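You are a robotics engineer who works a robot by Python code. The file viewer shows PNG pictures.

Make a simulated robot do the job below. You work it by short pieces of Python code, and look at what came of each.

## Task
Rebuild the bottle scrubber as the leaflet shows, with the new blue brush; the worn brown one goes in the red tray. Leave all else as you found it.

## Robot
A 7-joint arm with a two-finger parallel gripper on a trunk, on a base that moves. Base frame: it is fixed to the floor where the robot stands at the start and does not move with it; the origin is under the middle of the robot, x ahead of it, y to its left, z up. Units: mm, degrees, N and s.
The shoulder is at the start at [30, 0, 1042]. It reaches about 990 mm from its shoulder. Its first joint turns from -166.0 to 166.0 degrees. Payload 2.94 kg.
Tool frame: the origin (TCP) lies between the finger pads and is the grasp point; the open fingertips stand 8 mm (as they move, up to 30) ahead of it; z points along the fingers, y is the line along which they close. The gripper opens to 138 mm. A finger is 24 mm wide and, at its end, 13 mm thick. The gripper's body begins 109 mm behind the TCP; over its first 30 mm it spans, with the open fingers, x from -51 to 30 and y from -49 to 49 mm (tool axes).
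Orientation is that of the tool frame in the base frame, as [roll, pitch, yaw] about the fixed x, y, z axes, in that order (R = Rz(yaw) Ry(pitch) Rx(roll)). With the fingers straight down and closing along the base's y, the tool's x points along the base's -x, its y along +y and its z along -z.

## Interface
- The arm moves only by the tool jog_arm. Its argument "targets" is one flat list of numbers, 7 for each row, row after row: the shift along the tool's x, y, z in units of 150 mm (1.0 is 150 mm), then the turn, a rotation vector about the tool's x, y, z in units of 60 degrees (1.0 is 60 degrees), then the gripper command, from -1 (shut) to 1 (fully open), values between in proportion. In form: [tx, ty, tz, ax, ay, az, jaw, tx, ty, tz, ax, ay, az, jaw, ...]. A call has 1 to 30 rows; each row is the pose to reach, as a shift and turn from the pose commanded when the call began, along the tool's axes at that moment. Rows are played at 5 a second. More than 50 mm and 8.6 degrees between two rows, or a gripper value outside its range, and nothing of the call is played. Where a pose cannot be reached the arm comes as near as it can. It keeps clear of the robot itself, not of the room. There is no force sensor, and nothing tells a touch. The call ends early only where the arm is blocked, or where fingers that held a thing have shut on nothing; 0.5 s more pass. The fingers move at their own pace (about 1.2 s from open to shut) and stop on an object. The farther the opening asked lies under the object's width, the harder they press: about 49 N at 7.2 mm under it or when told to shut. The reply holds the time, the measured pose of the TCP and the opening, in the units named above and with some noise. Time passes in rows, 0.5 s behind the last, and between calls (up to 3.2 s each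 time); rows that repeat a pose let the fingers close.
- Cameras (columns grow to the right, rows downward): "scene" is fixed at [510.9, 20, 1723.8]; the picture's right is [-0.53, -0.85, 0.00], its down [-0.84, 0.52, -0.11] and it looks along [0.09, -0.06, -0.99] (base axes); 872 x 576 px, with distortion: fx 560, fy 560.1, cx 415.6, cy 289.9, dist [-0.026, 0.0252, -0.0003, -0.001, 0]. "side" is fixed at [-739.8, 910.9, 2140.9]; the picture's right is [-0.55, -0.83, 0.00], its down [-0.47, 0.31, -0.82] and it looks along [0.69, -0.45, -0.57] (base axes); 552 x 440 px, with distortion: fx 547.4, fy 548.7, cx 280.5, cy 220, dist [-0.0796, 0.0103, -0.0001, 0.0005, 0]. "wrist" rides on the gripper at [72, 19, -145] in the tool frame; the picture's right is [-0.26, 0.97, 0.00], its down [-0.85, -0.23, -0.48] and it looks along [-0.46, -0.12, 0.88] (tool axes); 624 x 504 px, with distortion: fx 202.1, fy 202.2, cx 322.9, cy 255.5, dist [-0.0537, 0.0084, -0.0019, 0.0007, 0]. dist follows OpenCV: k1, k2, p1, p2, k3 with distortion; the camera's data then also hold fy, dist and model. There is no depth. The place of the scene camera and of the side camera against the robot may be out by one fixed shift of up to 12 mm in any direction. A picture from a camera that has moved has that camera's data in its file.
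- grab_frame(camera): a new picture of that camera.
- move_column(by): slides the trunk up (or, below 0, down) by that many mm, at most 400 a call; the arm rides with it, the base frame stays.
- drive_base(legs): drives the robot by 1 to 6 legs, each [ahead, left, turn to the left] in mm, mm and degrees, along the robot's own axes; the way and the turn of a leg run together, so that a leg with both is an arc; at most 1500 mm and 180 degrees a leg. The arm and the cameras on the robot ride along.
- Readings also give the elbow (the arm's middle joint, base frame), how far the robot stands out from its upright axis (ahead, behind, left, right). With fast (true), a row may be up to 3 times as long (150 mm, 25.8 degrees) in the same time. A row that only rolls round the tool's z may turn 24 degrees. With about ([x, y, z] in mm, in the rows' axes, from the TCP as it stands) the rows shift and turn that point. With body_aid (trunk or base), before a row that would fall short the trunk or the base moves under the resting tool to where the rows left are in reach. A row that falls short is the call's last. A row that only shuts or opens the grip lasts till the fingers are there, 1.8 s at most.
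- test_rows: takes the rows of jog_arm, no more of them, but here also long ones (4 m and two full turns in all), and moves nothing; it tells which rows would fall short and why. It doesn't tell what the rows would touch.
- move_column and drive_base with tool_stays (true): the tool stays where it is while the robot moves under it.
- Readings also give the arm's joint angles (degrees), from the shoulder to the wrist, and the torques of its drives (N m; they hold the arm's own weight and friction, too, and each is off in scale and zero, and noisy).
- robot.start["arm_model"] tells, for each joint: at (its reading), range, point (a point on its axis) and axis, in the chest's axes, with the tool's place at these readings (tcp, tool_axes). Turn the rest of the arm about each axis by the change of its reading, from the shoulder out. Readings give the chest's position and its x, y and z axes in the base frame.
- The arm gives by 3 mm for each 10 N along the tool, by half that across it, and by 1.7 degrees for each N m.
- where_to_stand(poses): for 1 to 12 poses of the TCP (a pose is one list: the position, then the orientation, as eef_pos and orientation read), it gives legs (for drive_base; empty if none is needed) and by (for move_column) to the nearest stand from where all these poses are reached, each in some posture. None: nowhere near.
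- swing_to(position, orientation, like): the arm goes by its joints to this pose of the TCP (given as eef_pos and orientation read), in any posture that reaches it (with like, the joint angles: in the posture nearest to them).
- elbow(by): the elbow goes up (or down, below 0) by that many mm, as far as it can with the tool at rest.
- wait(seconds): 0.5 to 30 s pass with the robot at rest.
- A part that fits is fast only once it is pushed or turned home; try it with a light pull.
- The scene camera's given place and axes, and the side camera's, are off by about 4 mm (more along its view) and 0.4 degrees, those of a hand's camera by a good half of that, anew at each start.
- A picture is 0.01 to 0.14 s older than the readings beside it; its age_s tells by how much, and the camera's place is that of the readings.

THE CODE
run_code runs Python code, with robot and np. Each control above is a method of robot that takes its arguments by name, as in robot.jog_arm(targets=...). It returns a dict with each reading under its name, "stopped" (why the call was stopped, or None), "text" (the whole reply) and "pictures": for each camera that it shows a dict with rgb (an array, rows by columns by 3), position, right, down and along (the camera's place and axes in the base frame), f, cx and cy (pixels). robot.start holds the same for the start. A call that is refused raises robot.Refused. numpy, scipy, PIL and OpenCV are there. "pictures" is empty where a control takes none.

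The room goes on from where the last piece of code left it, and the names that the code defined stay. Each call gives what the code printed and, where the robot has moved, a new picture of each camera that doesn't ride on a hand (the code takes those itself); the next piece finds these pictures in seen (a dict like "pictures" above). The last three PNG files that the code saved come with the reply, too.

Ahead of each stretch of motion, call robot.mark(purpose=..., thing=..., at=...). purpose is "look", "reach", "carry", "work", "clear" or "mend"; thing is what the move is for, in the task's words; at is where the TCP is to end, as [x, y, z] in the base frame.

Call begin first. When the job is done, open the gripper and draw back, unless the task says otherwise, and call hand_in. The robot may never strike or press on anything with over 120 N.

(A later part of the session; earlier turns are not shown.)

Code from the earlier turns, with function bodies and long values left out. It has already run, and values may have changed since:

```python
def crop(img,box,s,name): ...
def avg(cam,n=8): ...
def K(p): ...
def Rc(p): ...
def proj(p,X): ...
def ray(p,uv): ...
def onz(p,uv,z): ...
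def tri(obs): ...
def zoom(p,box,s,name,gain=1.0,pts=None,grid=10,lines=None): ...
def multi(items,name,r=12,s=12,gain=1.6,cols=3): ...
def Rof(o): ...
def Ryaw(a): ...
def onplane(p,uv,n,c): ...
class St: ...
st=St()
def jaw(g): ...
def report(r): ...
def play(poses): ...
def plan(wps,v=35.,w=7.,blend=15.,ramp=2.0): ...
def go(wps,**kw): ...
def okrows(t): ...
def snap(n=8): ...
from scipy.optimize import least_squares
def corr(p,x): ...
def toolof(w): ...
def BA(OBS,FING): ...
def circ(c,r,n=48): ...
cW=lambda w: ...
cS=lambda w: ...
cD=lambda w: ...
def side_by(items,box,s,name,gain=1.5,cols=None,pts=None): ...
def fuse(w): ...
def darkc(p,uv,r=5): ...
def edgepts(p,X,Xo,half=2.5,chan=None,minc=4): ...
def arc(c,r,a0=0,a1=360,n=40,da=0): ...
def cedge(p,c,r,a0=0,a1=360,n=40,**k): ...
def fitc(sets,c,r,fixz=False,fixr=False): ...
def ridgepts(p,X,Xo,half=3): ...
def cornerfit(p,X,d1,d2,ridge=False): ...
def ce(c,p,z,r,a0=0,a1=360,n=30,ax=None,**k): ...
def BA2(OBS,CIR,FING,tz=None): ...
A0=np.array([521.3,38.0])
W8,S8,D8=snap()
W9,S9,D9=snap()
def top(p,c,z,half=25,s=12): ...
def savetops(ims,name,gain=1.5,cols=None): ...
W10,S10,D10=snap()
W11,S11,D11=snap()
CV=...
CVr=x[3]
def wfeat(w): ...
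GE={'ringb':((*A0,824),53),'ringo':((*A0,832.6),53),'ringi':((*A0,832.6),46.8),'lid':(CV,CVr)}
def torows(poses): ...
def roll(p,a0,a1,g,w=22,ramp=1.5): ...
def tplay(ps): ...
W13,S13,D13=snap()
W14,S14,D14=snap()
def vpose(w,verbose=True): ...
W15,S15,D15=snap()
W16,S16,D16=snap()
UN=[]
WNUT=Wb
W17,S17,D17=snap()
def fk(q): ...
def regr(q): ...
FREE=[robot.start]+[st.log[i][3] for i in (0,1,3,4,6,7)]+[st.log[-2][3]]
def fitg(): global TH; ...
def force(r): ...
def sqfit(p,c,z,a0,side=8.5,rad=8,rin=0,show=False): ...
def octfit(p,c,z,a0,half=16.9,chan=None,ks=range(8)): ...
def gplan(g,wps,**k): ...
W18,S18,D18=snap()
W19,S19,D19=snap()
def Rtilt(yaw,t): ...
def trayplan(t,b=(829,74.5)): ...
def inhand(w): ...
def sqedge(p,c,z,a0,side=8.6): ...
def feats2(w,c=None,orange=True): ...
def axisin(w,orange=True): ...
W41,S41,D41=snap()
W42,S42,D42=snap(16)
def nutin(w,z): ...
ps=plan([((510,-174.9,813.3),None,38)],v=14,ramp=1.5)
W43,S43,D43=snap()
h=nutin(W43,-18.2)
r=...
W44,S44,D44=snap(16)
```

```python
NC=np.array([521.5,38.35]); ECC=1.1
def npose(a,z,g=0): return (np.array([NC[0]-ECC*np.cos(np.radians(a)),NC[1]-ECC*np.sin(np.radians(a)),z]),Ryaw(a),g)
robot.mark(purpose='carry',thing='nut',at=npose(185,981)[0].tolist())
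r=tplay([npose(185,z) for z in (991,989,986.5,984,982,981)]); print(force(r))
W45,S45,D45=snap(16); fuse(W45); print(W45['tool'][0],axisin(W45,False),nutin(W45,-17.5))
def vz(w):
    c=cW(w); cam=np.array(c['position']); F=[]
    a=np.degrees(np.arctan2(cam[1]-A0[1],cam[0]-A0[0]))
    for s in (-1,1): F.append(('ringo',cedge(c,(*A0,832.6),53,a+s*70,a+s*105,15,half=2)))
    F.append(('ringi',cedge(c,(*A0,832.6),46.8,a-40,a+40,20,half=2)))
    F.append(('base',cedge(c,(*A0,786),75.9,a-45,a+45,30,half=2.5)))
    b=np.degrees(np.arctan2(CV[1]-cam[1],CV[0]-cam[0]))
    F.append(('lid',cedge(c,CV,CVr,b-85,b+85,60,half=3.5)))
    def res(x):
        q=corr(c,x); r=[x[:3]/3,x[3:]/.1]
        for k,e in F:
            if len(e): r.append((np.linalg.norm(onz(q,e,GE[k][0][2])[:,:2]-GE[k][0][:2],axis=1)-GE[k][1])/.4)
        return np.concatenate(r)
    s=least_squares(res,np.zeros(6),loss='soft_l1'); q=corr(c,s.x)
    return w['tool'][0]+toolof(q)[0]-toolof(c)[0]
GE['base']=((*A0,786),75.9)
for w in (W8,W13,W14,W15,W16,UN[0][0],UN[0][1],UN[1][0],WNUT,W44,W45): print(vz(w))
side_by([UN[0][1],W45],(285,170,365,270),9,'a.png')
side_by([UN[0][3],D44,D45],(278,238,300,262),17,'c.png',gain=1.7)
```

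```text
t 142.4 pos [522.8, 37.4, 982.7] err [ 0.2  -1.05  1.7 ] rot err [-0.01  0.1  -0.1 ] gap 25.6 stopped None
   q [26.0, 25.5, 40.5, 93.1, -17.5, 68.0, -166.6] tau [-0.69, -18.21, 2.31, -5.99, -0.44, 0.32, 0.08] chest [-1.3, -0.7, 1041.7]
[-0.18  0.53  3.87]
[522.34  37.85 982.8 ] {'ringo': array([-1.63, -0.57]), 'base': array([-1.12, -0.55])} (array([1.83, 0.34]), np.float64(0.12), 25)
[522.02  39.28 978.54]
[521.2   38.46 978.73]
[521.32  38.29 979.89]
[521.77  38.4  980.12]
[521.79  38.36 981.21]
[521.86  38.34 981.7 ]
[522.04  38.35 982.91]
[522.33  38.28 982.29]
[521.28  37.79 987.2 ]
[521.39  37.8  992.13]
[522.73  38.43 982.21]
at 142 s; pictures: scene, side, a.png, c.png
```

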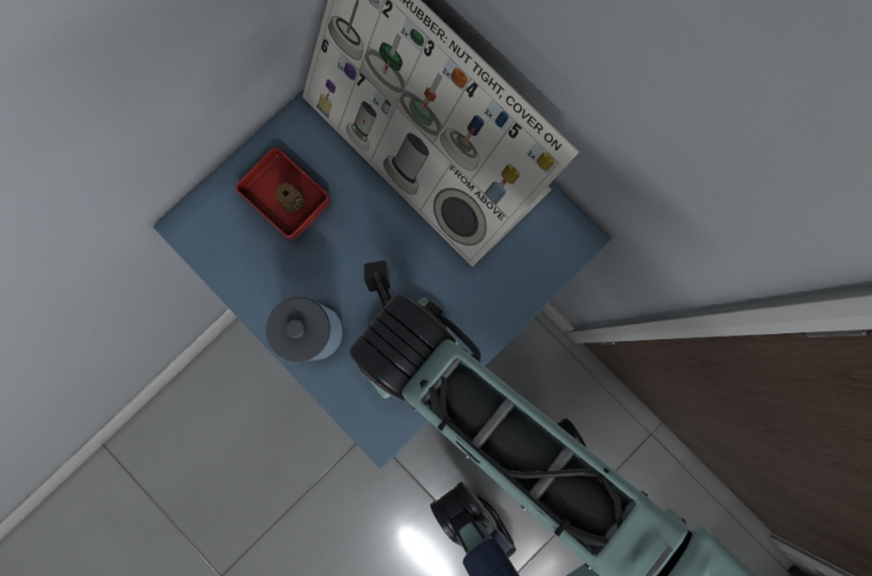

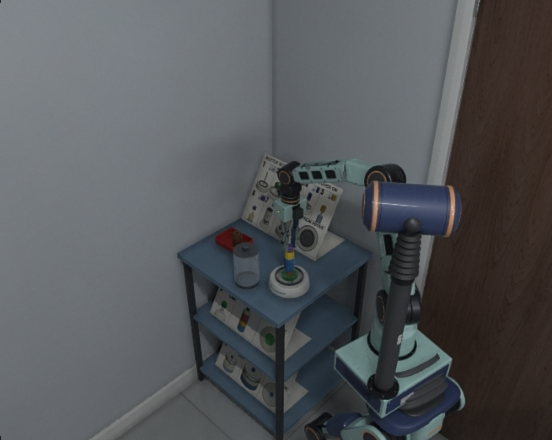

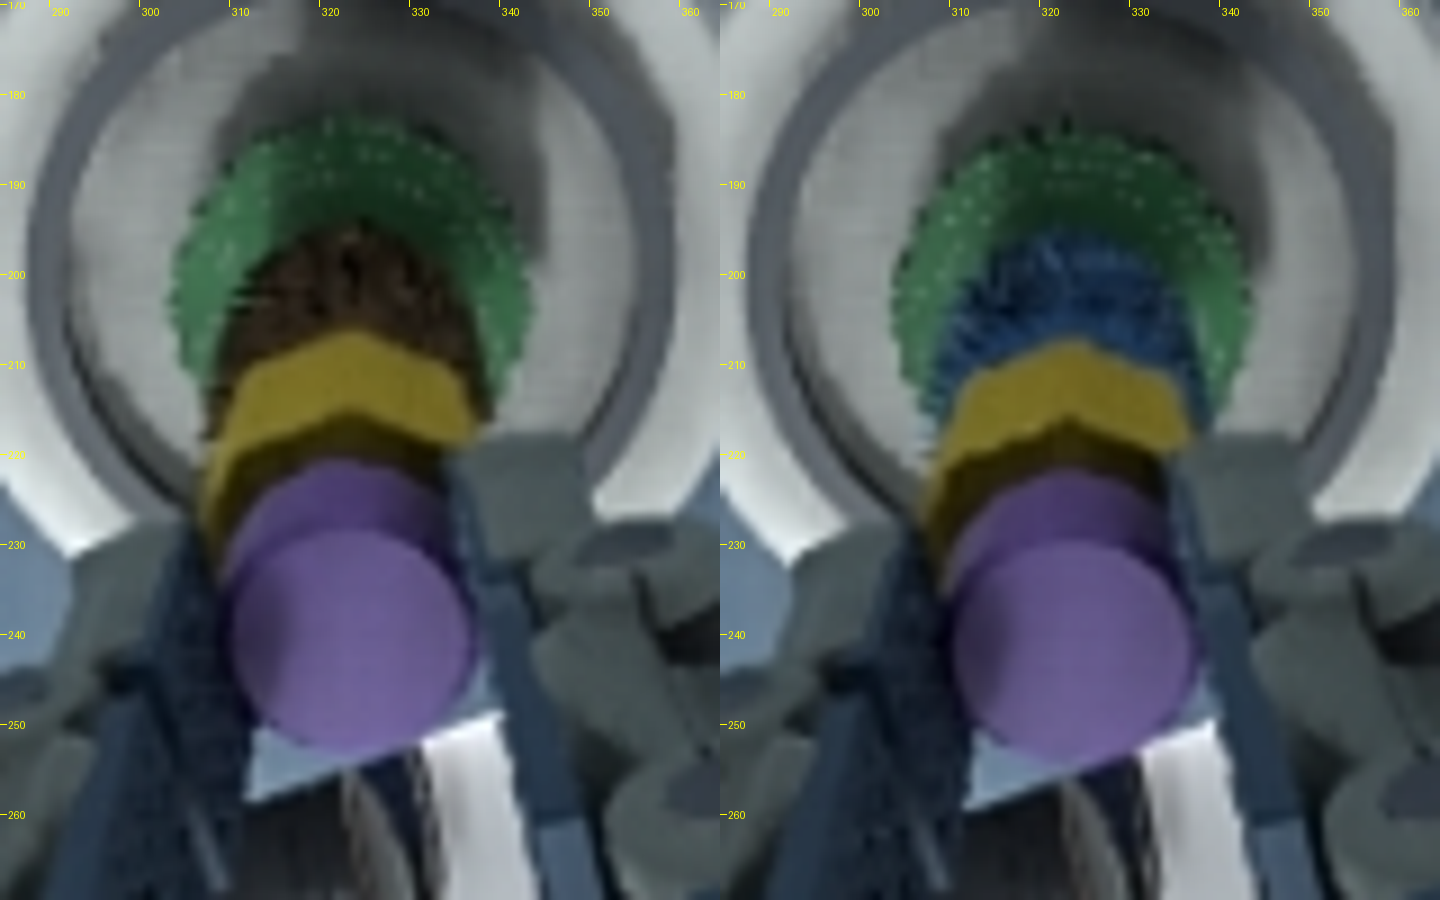

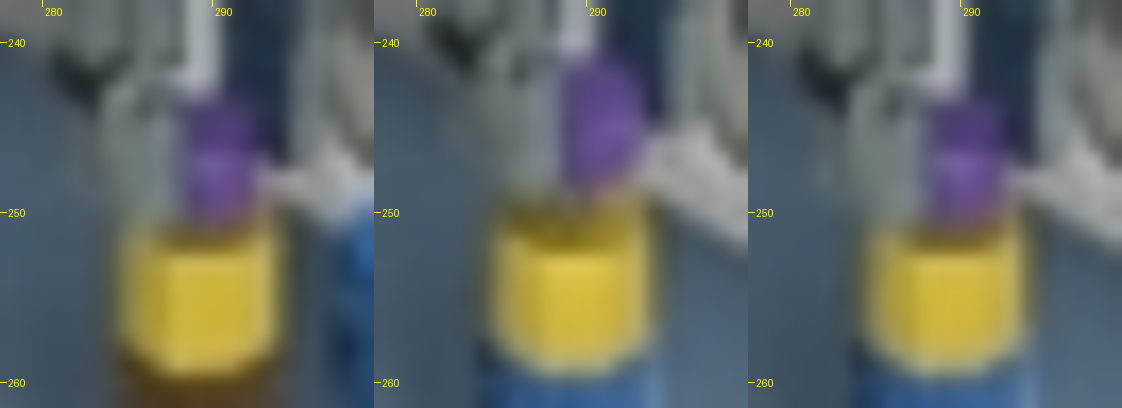

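```python
def screw(a0,a1,dz,w=18,ecc=0.,a_first=5):
    angs=[a0-a_first]; n=int(np.ceil(abs(a1-angs[0])/w+1.5)); k=np.arange(n)+.5; sp=np.minimum(1,np.minimum(k,n-k)/1.5)
    angs+=list(angs[0]+(a1-angs[0])*np.cumsum(sp)/sp.sum())
    rows=[]
    for a in angs: rows+=[0.,0.,-dz/150.,0.,0.,float(-(a-a0)/60.),-1.]
    kw={'about':[-ecc,0.,0.]} if ecc else {}
    r=robot.jog_arm(targets=rows,**kw)
    e=np.array([-ecc,0,0]); R1=Ryaw(a1); st.p=st.p+st.R@e-R1@e+[0,0,dz]; st.R=R1; st.g=0
    report(r)
    if r['stopped']: print(r['text'])
    print('   F',force(r)); return r
robot.mark(purpose='work',thing='nut',at=[522.5,38.5,980.5])
r=screw(185,-170,-1.7,w=16,ecc=ECC)
W46,S46,D46=snap(16); fuse(W46); print(vz(W46),nutin(W46,-17.5))
side_by([W45,W46],(285,170,365,270),9,'a.png')
```

```text
t 147.9 pos [522.6, 37.8, 981.1] err [ 0.02 -0.74  1.8 ] rot err [ 0.12 -0.08  0.3 ] gap 25.6 stopped None
   q [-20.9, 22.1, -21.3, 93.3, 8.7, 66.1, 167.2] tau [0.03, -18.52, -1.29, -5.52, -0.23, 0.21, 0.08] chest [-1.5, -0.7, 1041.9]
   F [-0.27  0.01  5.04]
[522.39  38.65 981.13] (array([1.65, 0.25]), np.float64(0.01), 25)
at 148 s; pictures: scene, side, a.png
```

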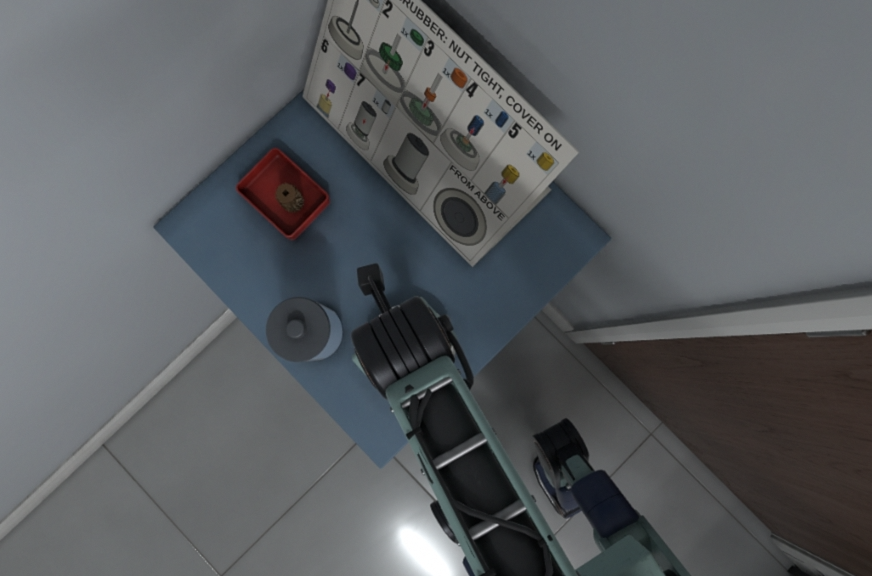

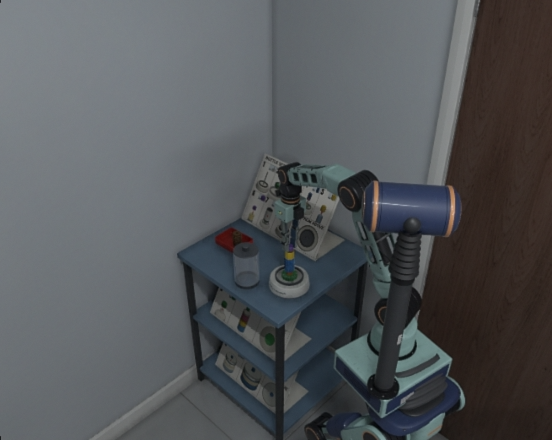

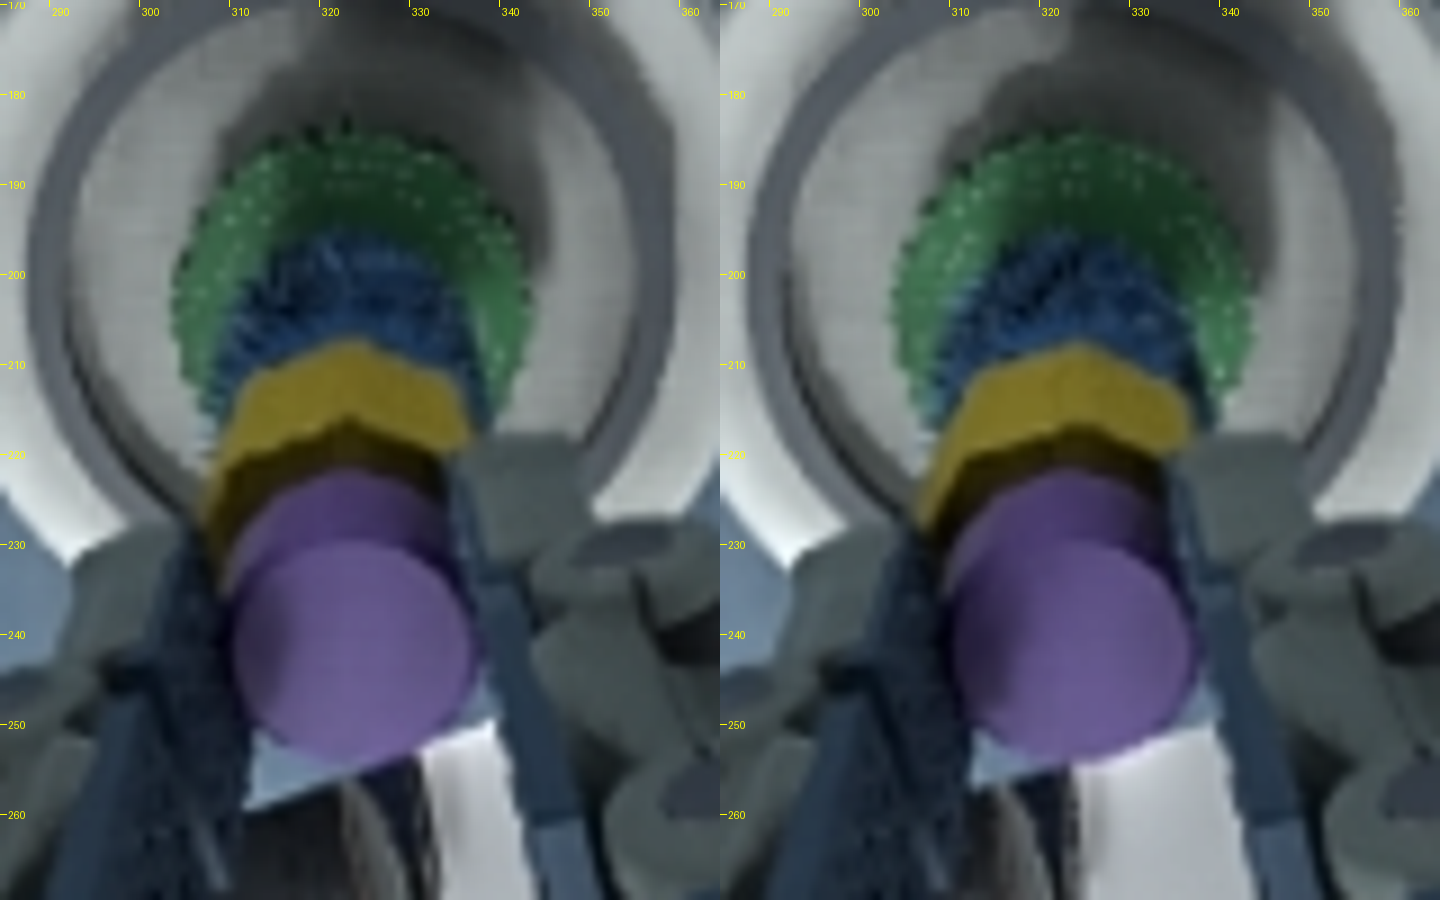

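```python
def regrip(z,a0=-170,a1=185):
    pn=np.array([521.3,38.25,z])
    return tplay([(st.p.copy(),st.R,35),(pn,Ryaw(a0+7),35)]+roll(pn,a0+7,a1,35,23.5,ramp=1)+[(pn,Ryaw(a1),0)])
SC=[]
for z in (981.5,980.3):
    robot.mark(purpose='work',thing='nut',at=[521.3,38.25,z-1.2])
    r=regrip(z); Wa,Sa,Da=snap(); fuse(Wa); za=vz(Wa); print(za,nutin(Wa,-17.5))
    assert 24.5<r['finger_gap']<27
    r=screw(185,-170,-1.6,w=20); Wb,Sb,Db=snap(); fuse(Wb); zb=vz(Wb); print(zb,nutin(Wb,-17.5)); SC.append((Wa,Wb,Da,Db))
    if za[2]-zb[2]<.6 or abs(r['joint torques'][6])>.3: break
side_by([Wa,Wb],(285,170,365,270),9,'a.png')
side_by([D8,D13,D46,Db],(278,238,300,262),17,'c.png',gain=1.7)
```

```text
t 152.8 pos [520.0, 38.9, 981.2] err [-1.3   0.65 -0.3 ] rot err [-0.2  -0.02 -0.3 ] gap 26.0 stopped None
   q [26.8, 25.6, 41.6, 93.5, -18.3, 67.9, -165.7] tau [0.08, -20.65, 3.13, -6.36, -0.27, 0.22, 0.05] chest [-1.2, -0.7, 1041.9]
[521.23  38.39 980.9 ] (array([0.43, 0.26]), np.float64(0.1), 25)
t 157.2 pos [521.4, 37.3, 980.9] err [ 0.1  -0.95  1.  ] rot err [-0.31  0.05  0.2 ] gap 26.0 stopped None
   q [-22.6, 22.3, -23.3, 93.6, 9.1, 66.2, 167.0] tau [0.32, -20.99, -1.02, -6.9, -0.13, 0.24, 0.06] chest [-1.2, -0.7, 1041.9]
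   F [-0.16 -0.41  0.36]
[521.14  38.42 980.  ] (array([0.37, 0.14]), np.float64(0.09), 24)
t 162.1 pos [520.1, 37.8, 979.5] err [-1.2  -0.45 -0.8 ] rot err [-0.2  -0.02  0.3 ] gap 26.0 stopped None
   q [26.3, 25.6, 40.8, 93.6, -17.9, 67.5, -166.6] tau [0.19, -20.17, 2.6, -6.68, -0.38, 0.33, 0.05] chest [-1.2, -0.6, 1042.1]
[521.72  38.57 979.73] (array([1.17, 0.16]), np.float64(0.02), 25)
t 166.5 pos [522.0, 39.2, 978.9] err [0.7  0.95 0.2 ] rot err [-0.43  0.13  0.1 ] gap 26.0 stopped None
   q [-23.3, 22.6, -24.2, 93.6, 9.6, 66.1, 166.8] tau [0.07, -22.08, -1.49, -6.98, -0.2, 0.11, 0.03] chest [-1.2, -0.6, 1042.1]
   F [-0.49 -0.17 -0.57]
[521.82  38.83 978.82] (array([1.01, 0.2 ]), np.float64(0.02), 25)
at 166 s; pictures: scene, side, a.png, c.png
```

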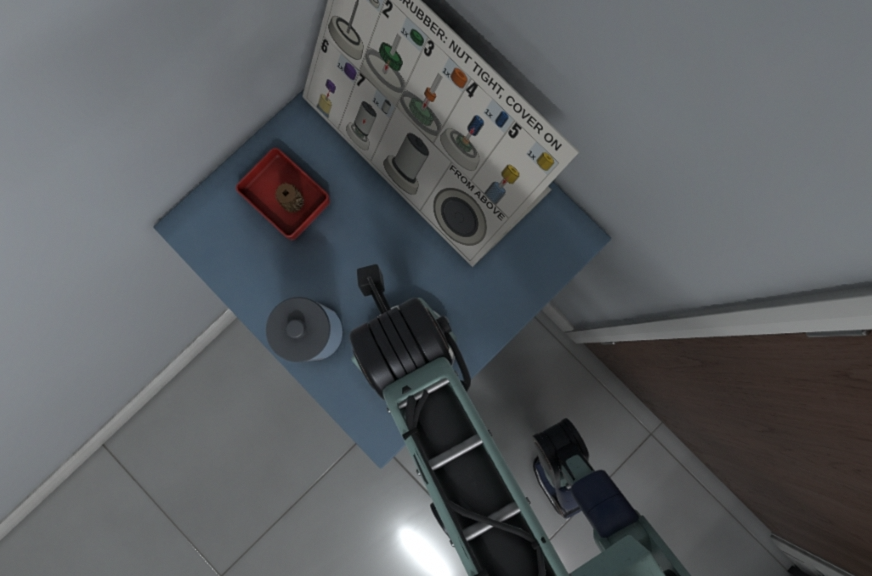

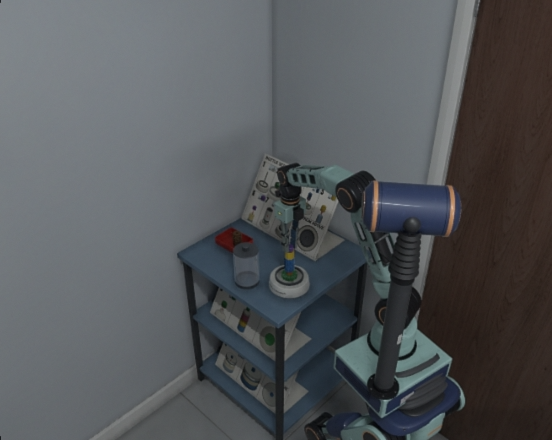

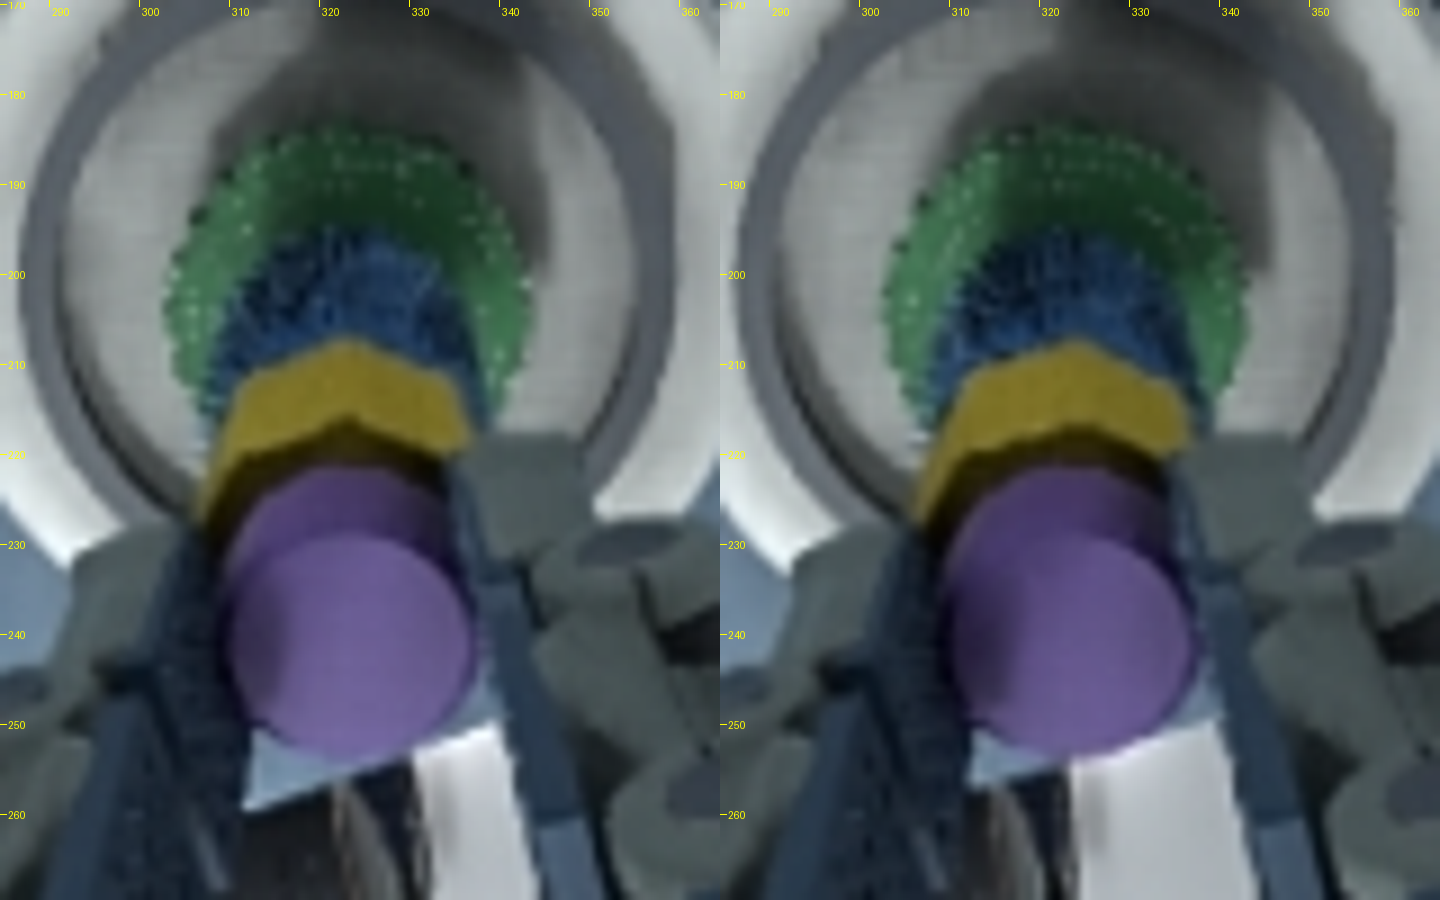

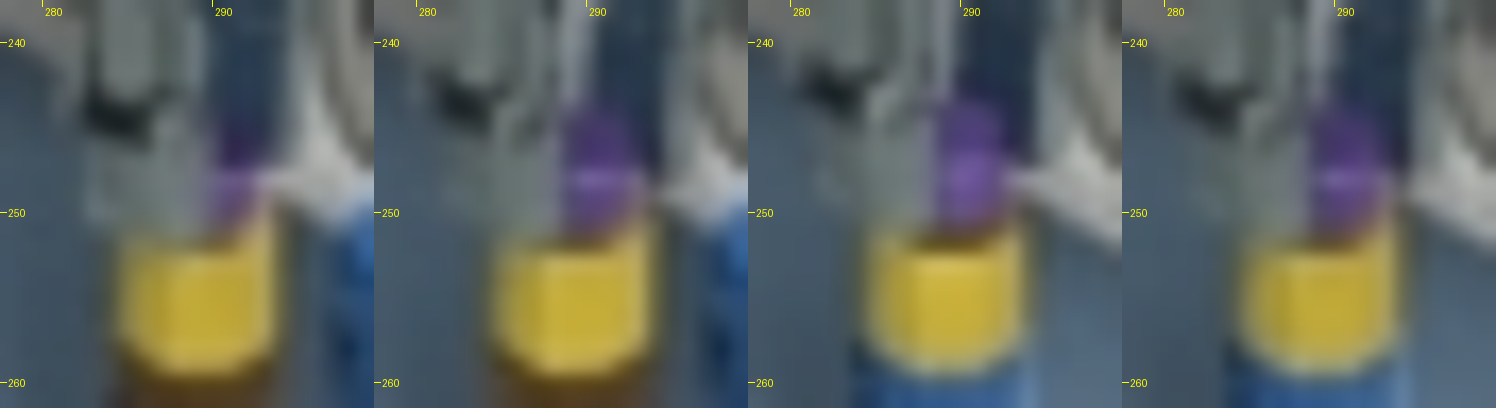

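```python
robot.mark(purpose='work',thing='nut',at=[521.3,38.25,978])
r=regrip(979.5); W47,S47,D47=snap(); fuse(W47); print(vz(W47),nutin(W47,-17.5))
r=screw(185,-115,-1.4,w=20)
if abs(r['joint torques'][6])<.3:
    r=screw(-115,-145,0,w=8,a_first=4)
W48,S48,D48=snap(); fuse(W48); print(vz(W48),nutin(W48,-17.5))
side_by([W8,W48],(285,170,365,270),9,'a.png')
side_by([D8,D48],(260,215,320,305),10,'c.png')
```

```text
t 171.4 pos [520.8, 37.6, 979.4] err [-0.5  -0.65 -0.1 ] rot err [-0.01  0.1  -0.2 ] gap 26.0 stopped None
   q [26.0, 25.5, 40.4, 93.7, -17.5, 67.5, -166.4] tau [-0.35, -21.54, 3.43, -6.84, -0.07, 0.16, 0.08] chest [-1.1, -0.8, 1042.0]
[521.19  38.3  979.29] (array([0.41, 0.2 ]), np.float64(0.12), 24)
t 175.4 pos [520.4, 38.1, 979.0] err [-0.9  -0.15  0.9 ] rot err [-0.13 -0.05 -0.2 ] gap 26.0 stopped None
   q [-15.7, 21.4, -14.3, 93.9, 5.5, 65.4, 115.2] tau [-0.25, -19.43, -0.89, -4.92, -0.2, 0.34, 0.1] chest [-1.3, -0.7, 1042.0]
   F [ 0.32 -0.13  4.86]
t 176.9 pos [520.4, 38.1, 978.9] err [-0.9  -0.15  0.8 ] rot err [-0.08 -0.06  0.  ] gap 26.0 stopped None
   q [-19.8, 21.9, -19.7, 93.8, 7.8, 65.7, 143.2] tau [-0.13, -21.5, -1.05, -6.3, -0.26, 0.35, 0.07] chest [-1.1, -0.7, 1041.9]
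   F [ 0.34 -0.09  0.55]
[520.74  39.14 977.76] (array([ 0.25, -0.09]), np.float64(0.03), 23)
at 177 s; pictures: scene, side, a.png, c.png
```

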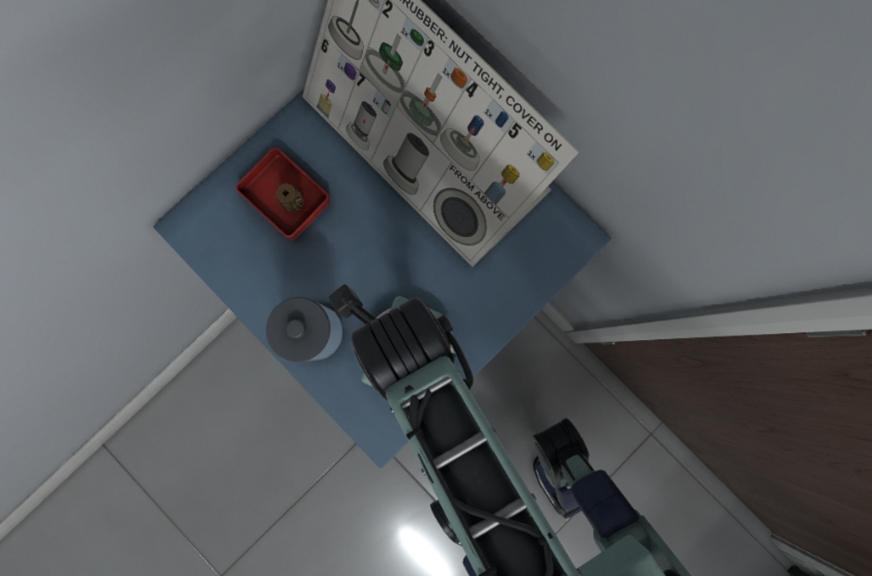

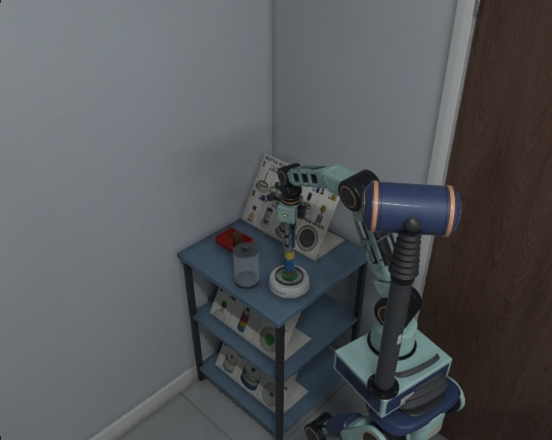

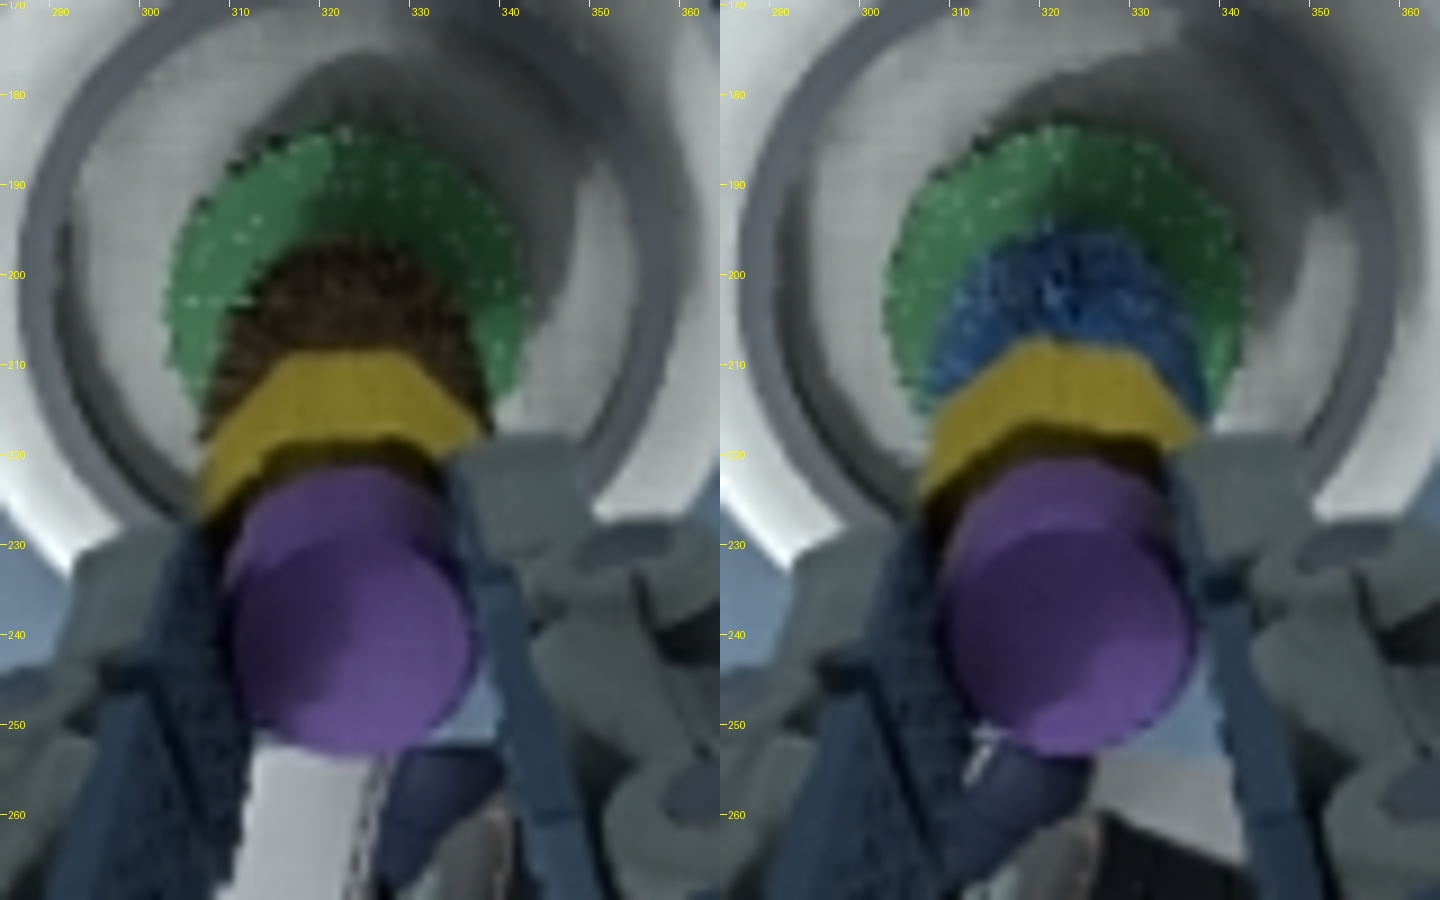

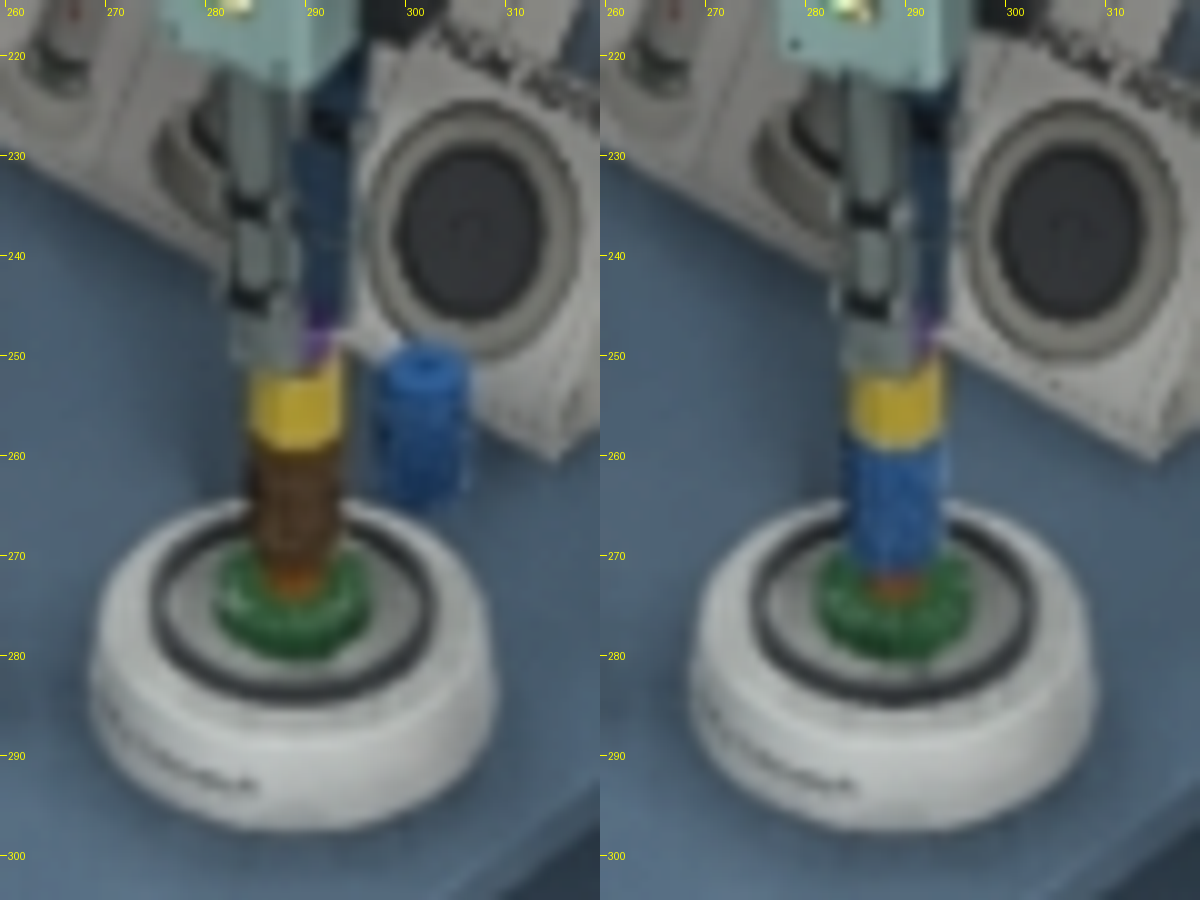

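```python
robot.mark(purpose='work',thing='nut',at=[521.3,38.25,978])
r=screw(-145,-173,0,w=8,a_first=4)
W49,S49,D49=snap(); fuse(W49); print(vz(W49),nutin(W49,-17.5))
side_by([W13,W49],(285,170,365,270),9,'a.png')
```

```text
t 178.3 pos [520.4, 38.1, 978.8] err [-0.9  -0.15  0.7 ] rot err [-0.32  0.16  0.3 ] gap 26.0 stopped None
   q [-23.7, 22.6, -24.8, 93.8, 10.0, 66.0, 169.2] tau [-0.36, -19.09, -1.0, -5.57, -0.17, 0.23, 0.18] chest [-1.3, -0.7, 1042.0]
   F [-0.18 -0.44  4.36]
[521.28  38.28 978.29] (array([0.28, 0.19]), np.float64(0.11), 24)
at 178 s; pictures: scene, side, a.png
```

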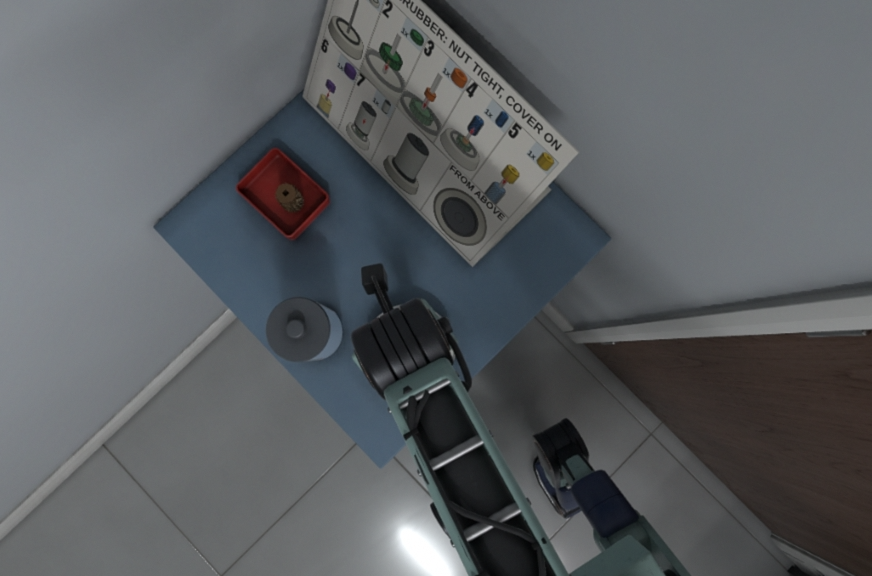

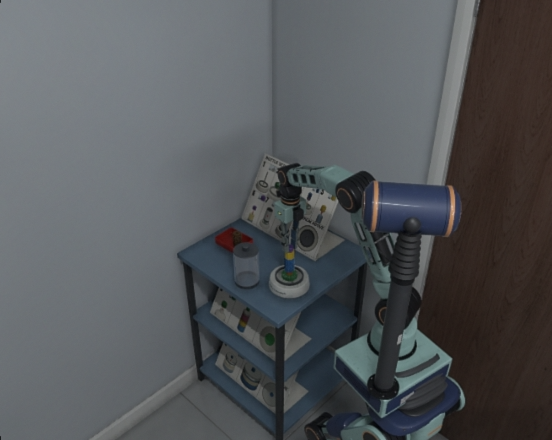

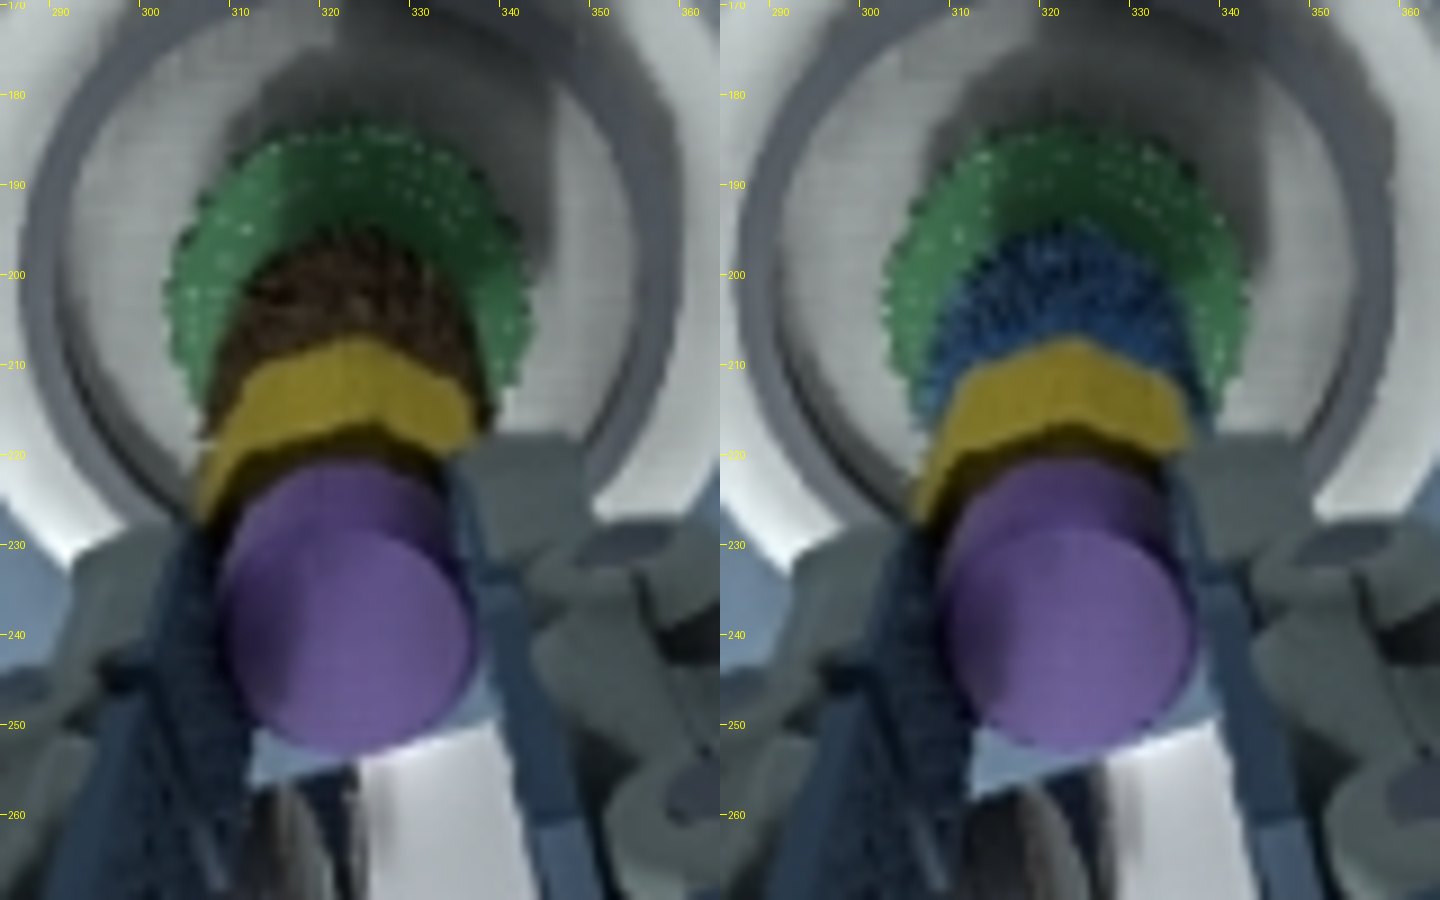

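```python
robot.mark(purpose='work',thing='nut',at=[521.3,38.25,978.5])
r=regrip(978.5,-173,40); W50,S50,D50=snap(); fuse(W50)
ya=40
for k in range(3):
    r=tplay([(st.p.copy(),Ryaw(ya-d),0) for d in (4,10,14)]); ya-=14
    if r['joint torques'][6]>.55: break
W51,S51,D51=snap(); fuse(W51); print(ya,vz(W50),vz(W51))
side_by([W50,W51],(285,170,365,270),9,'a.png')
side_by([D50,D51],(260,215,320,305),10,'c.png')
```

```text
t 182.0 pos [520.0, 37.7, 979.4] err [-1.3  -0.55  0.9 ] rot err [-0.28  0.02  0.1 ] gap 25.8 stopped None
   q [4.4, 21.1, 11.3, 94.0, -4.6, 65.3, -32.0] tau [0.2, -20.03, 0.94, -6.76, -0.22, 0.13, 0.09] chest [-1.4, -0.7, 1042.0]
t 183.0 pos [520.3, 38.0, 979.4] err [-1.   -0.25  0.9 ] rot err [-0.13  0.05  0.4 ] gap 25.8 stopped None
   q [2.5, 21.1, 8.9, 93.8, -3.6, 65.4, -19.0] tau [0.2, -20.49, 0.09, -6.34, -0.27, -0.08, 0.41] chest [-1.5, -0.6, 1042.0]
t 183.9 pos [520.3, 38.1, 979.2] err [-1.   -0.15  0.7 ] rot err [-0.15 -0.24  0.8 ] gap 25.8 stopped None
   q [0.6, 20.9, 6.6, 93.9, -2.7, 65.2, -6.1] tau [-0.16, -20.58, 0.47, -5.63, 0.12, 0.22, 0.57] chest [-1.3, -0.8, 1042.0]
12 [520.48  37.46 979.43] [520.79  38.4  978.38]
at 184 s; pictures: scene, side, a.png, c.png
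```

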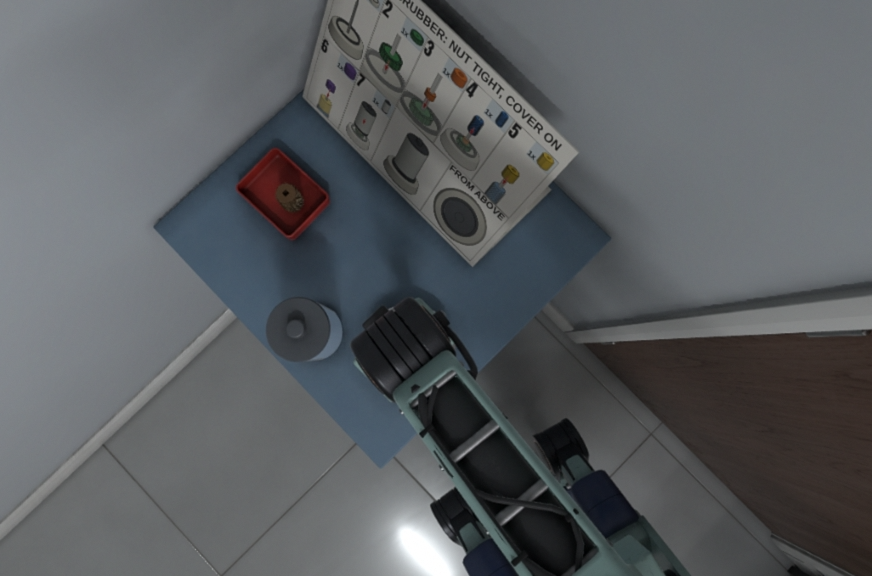

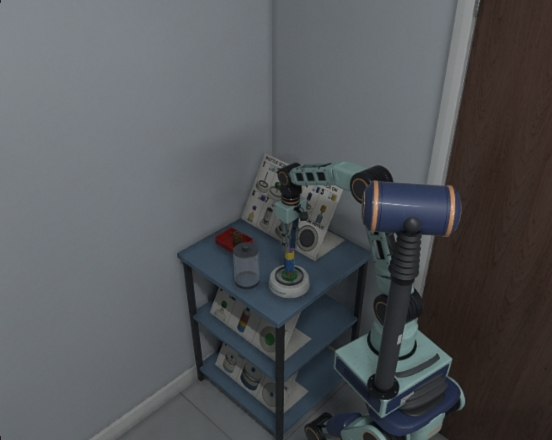

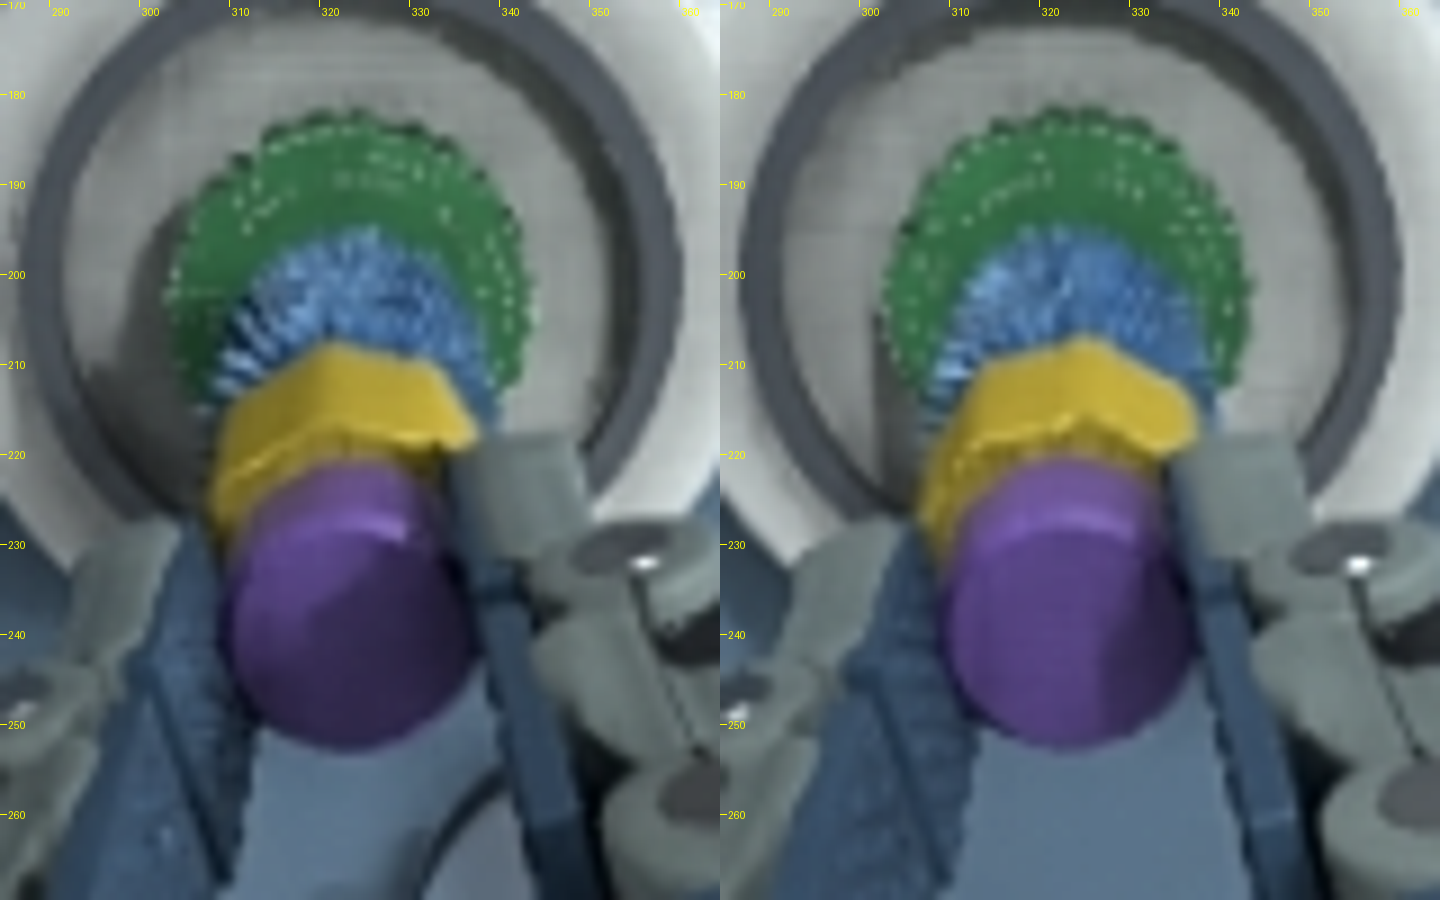

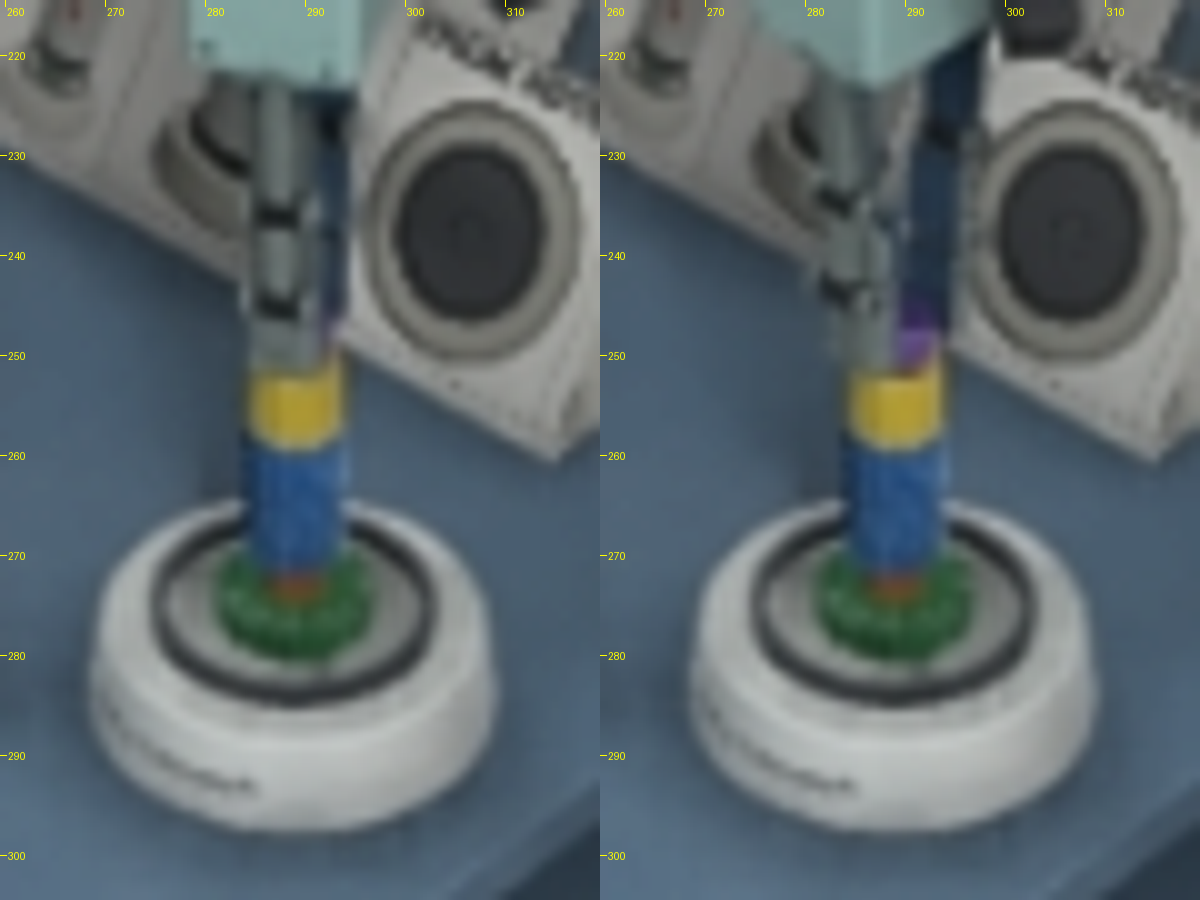

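```python
robot.mark(purpose='work',thing='nut',at=[521.3,38.25,978.5])
r=tplay([(st.p.copy(),Ryaw(ya-d),0) for d in (3,8,12)]); ya-=12; print(force(r))
W52,S52,D52=snap(); fuse(W52); print(ya,vz(W52),[nutin(w,-17.5) for w in (W50,W51,W52)])
side_by([W51,W52],(285,170,365,270),9,'a.png')
side_by([D51,D52],(260,215,320,305),10,'c.png')
```

```text
t 184.8 pos [520.9, 38.1, 979.1] err [-0.4  -0.15  0.6 ] rot err [-0.2 -0.1  1.1] gap 25.8 stopped None
   q [-1.1, 20.9, 4.5, 93.8, -2.1, 65.2, 5.0] tau [0.18, -22.58, 0.46, -6.05, 0.29, 0.39, 0.69] chest [-1.1, -0.8, 1042.0]
[ 0.82 -1.23  0.01]
0 [521.62  37.96 978.27] [(array([0.42, 1.04]), np.float64(0.11), 17), (array([-0.35,  0.84]), np.float64(0.14), 27), (array([-0.92,  0.54]), np.float64(0.18), 30)]
at 185 s; pictures: scene, side, a.png, c.png
```

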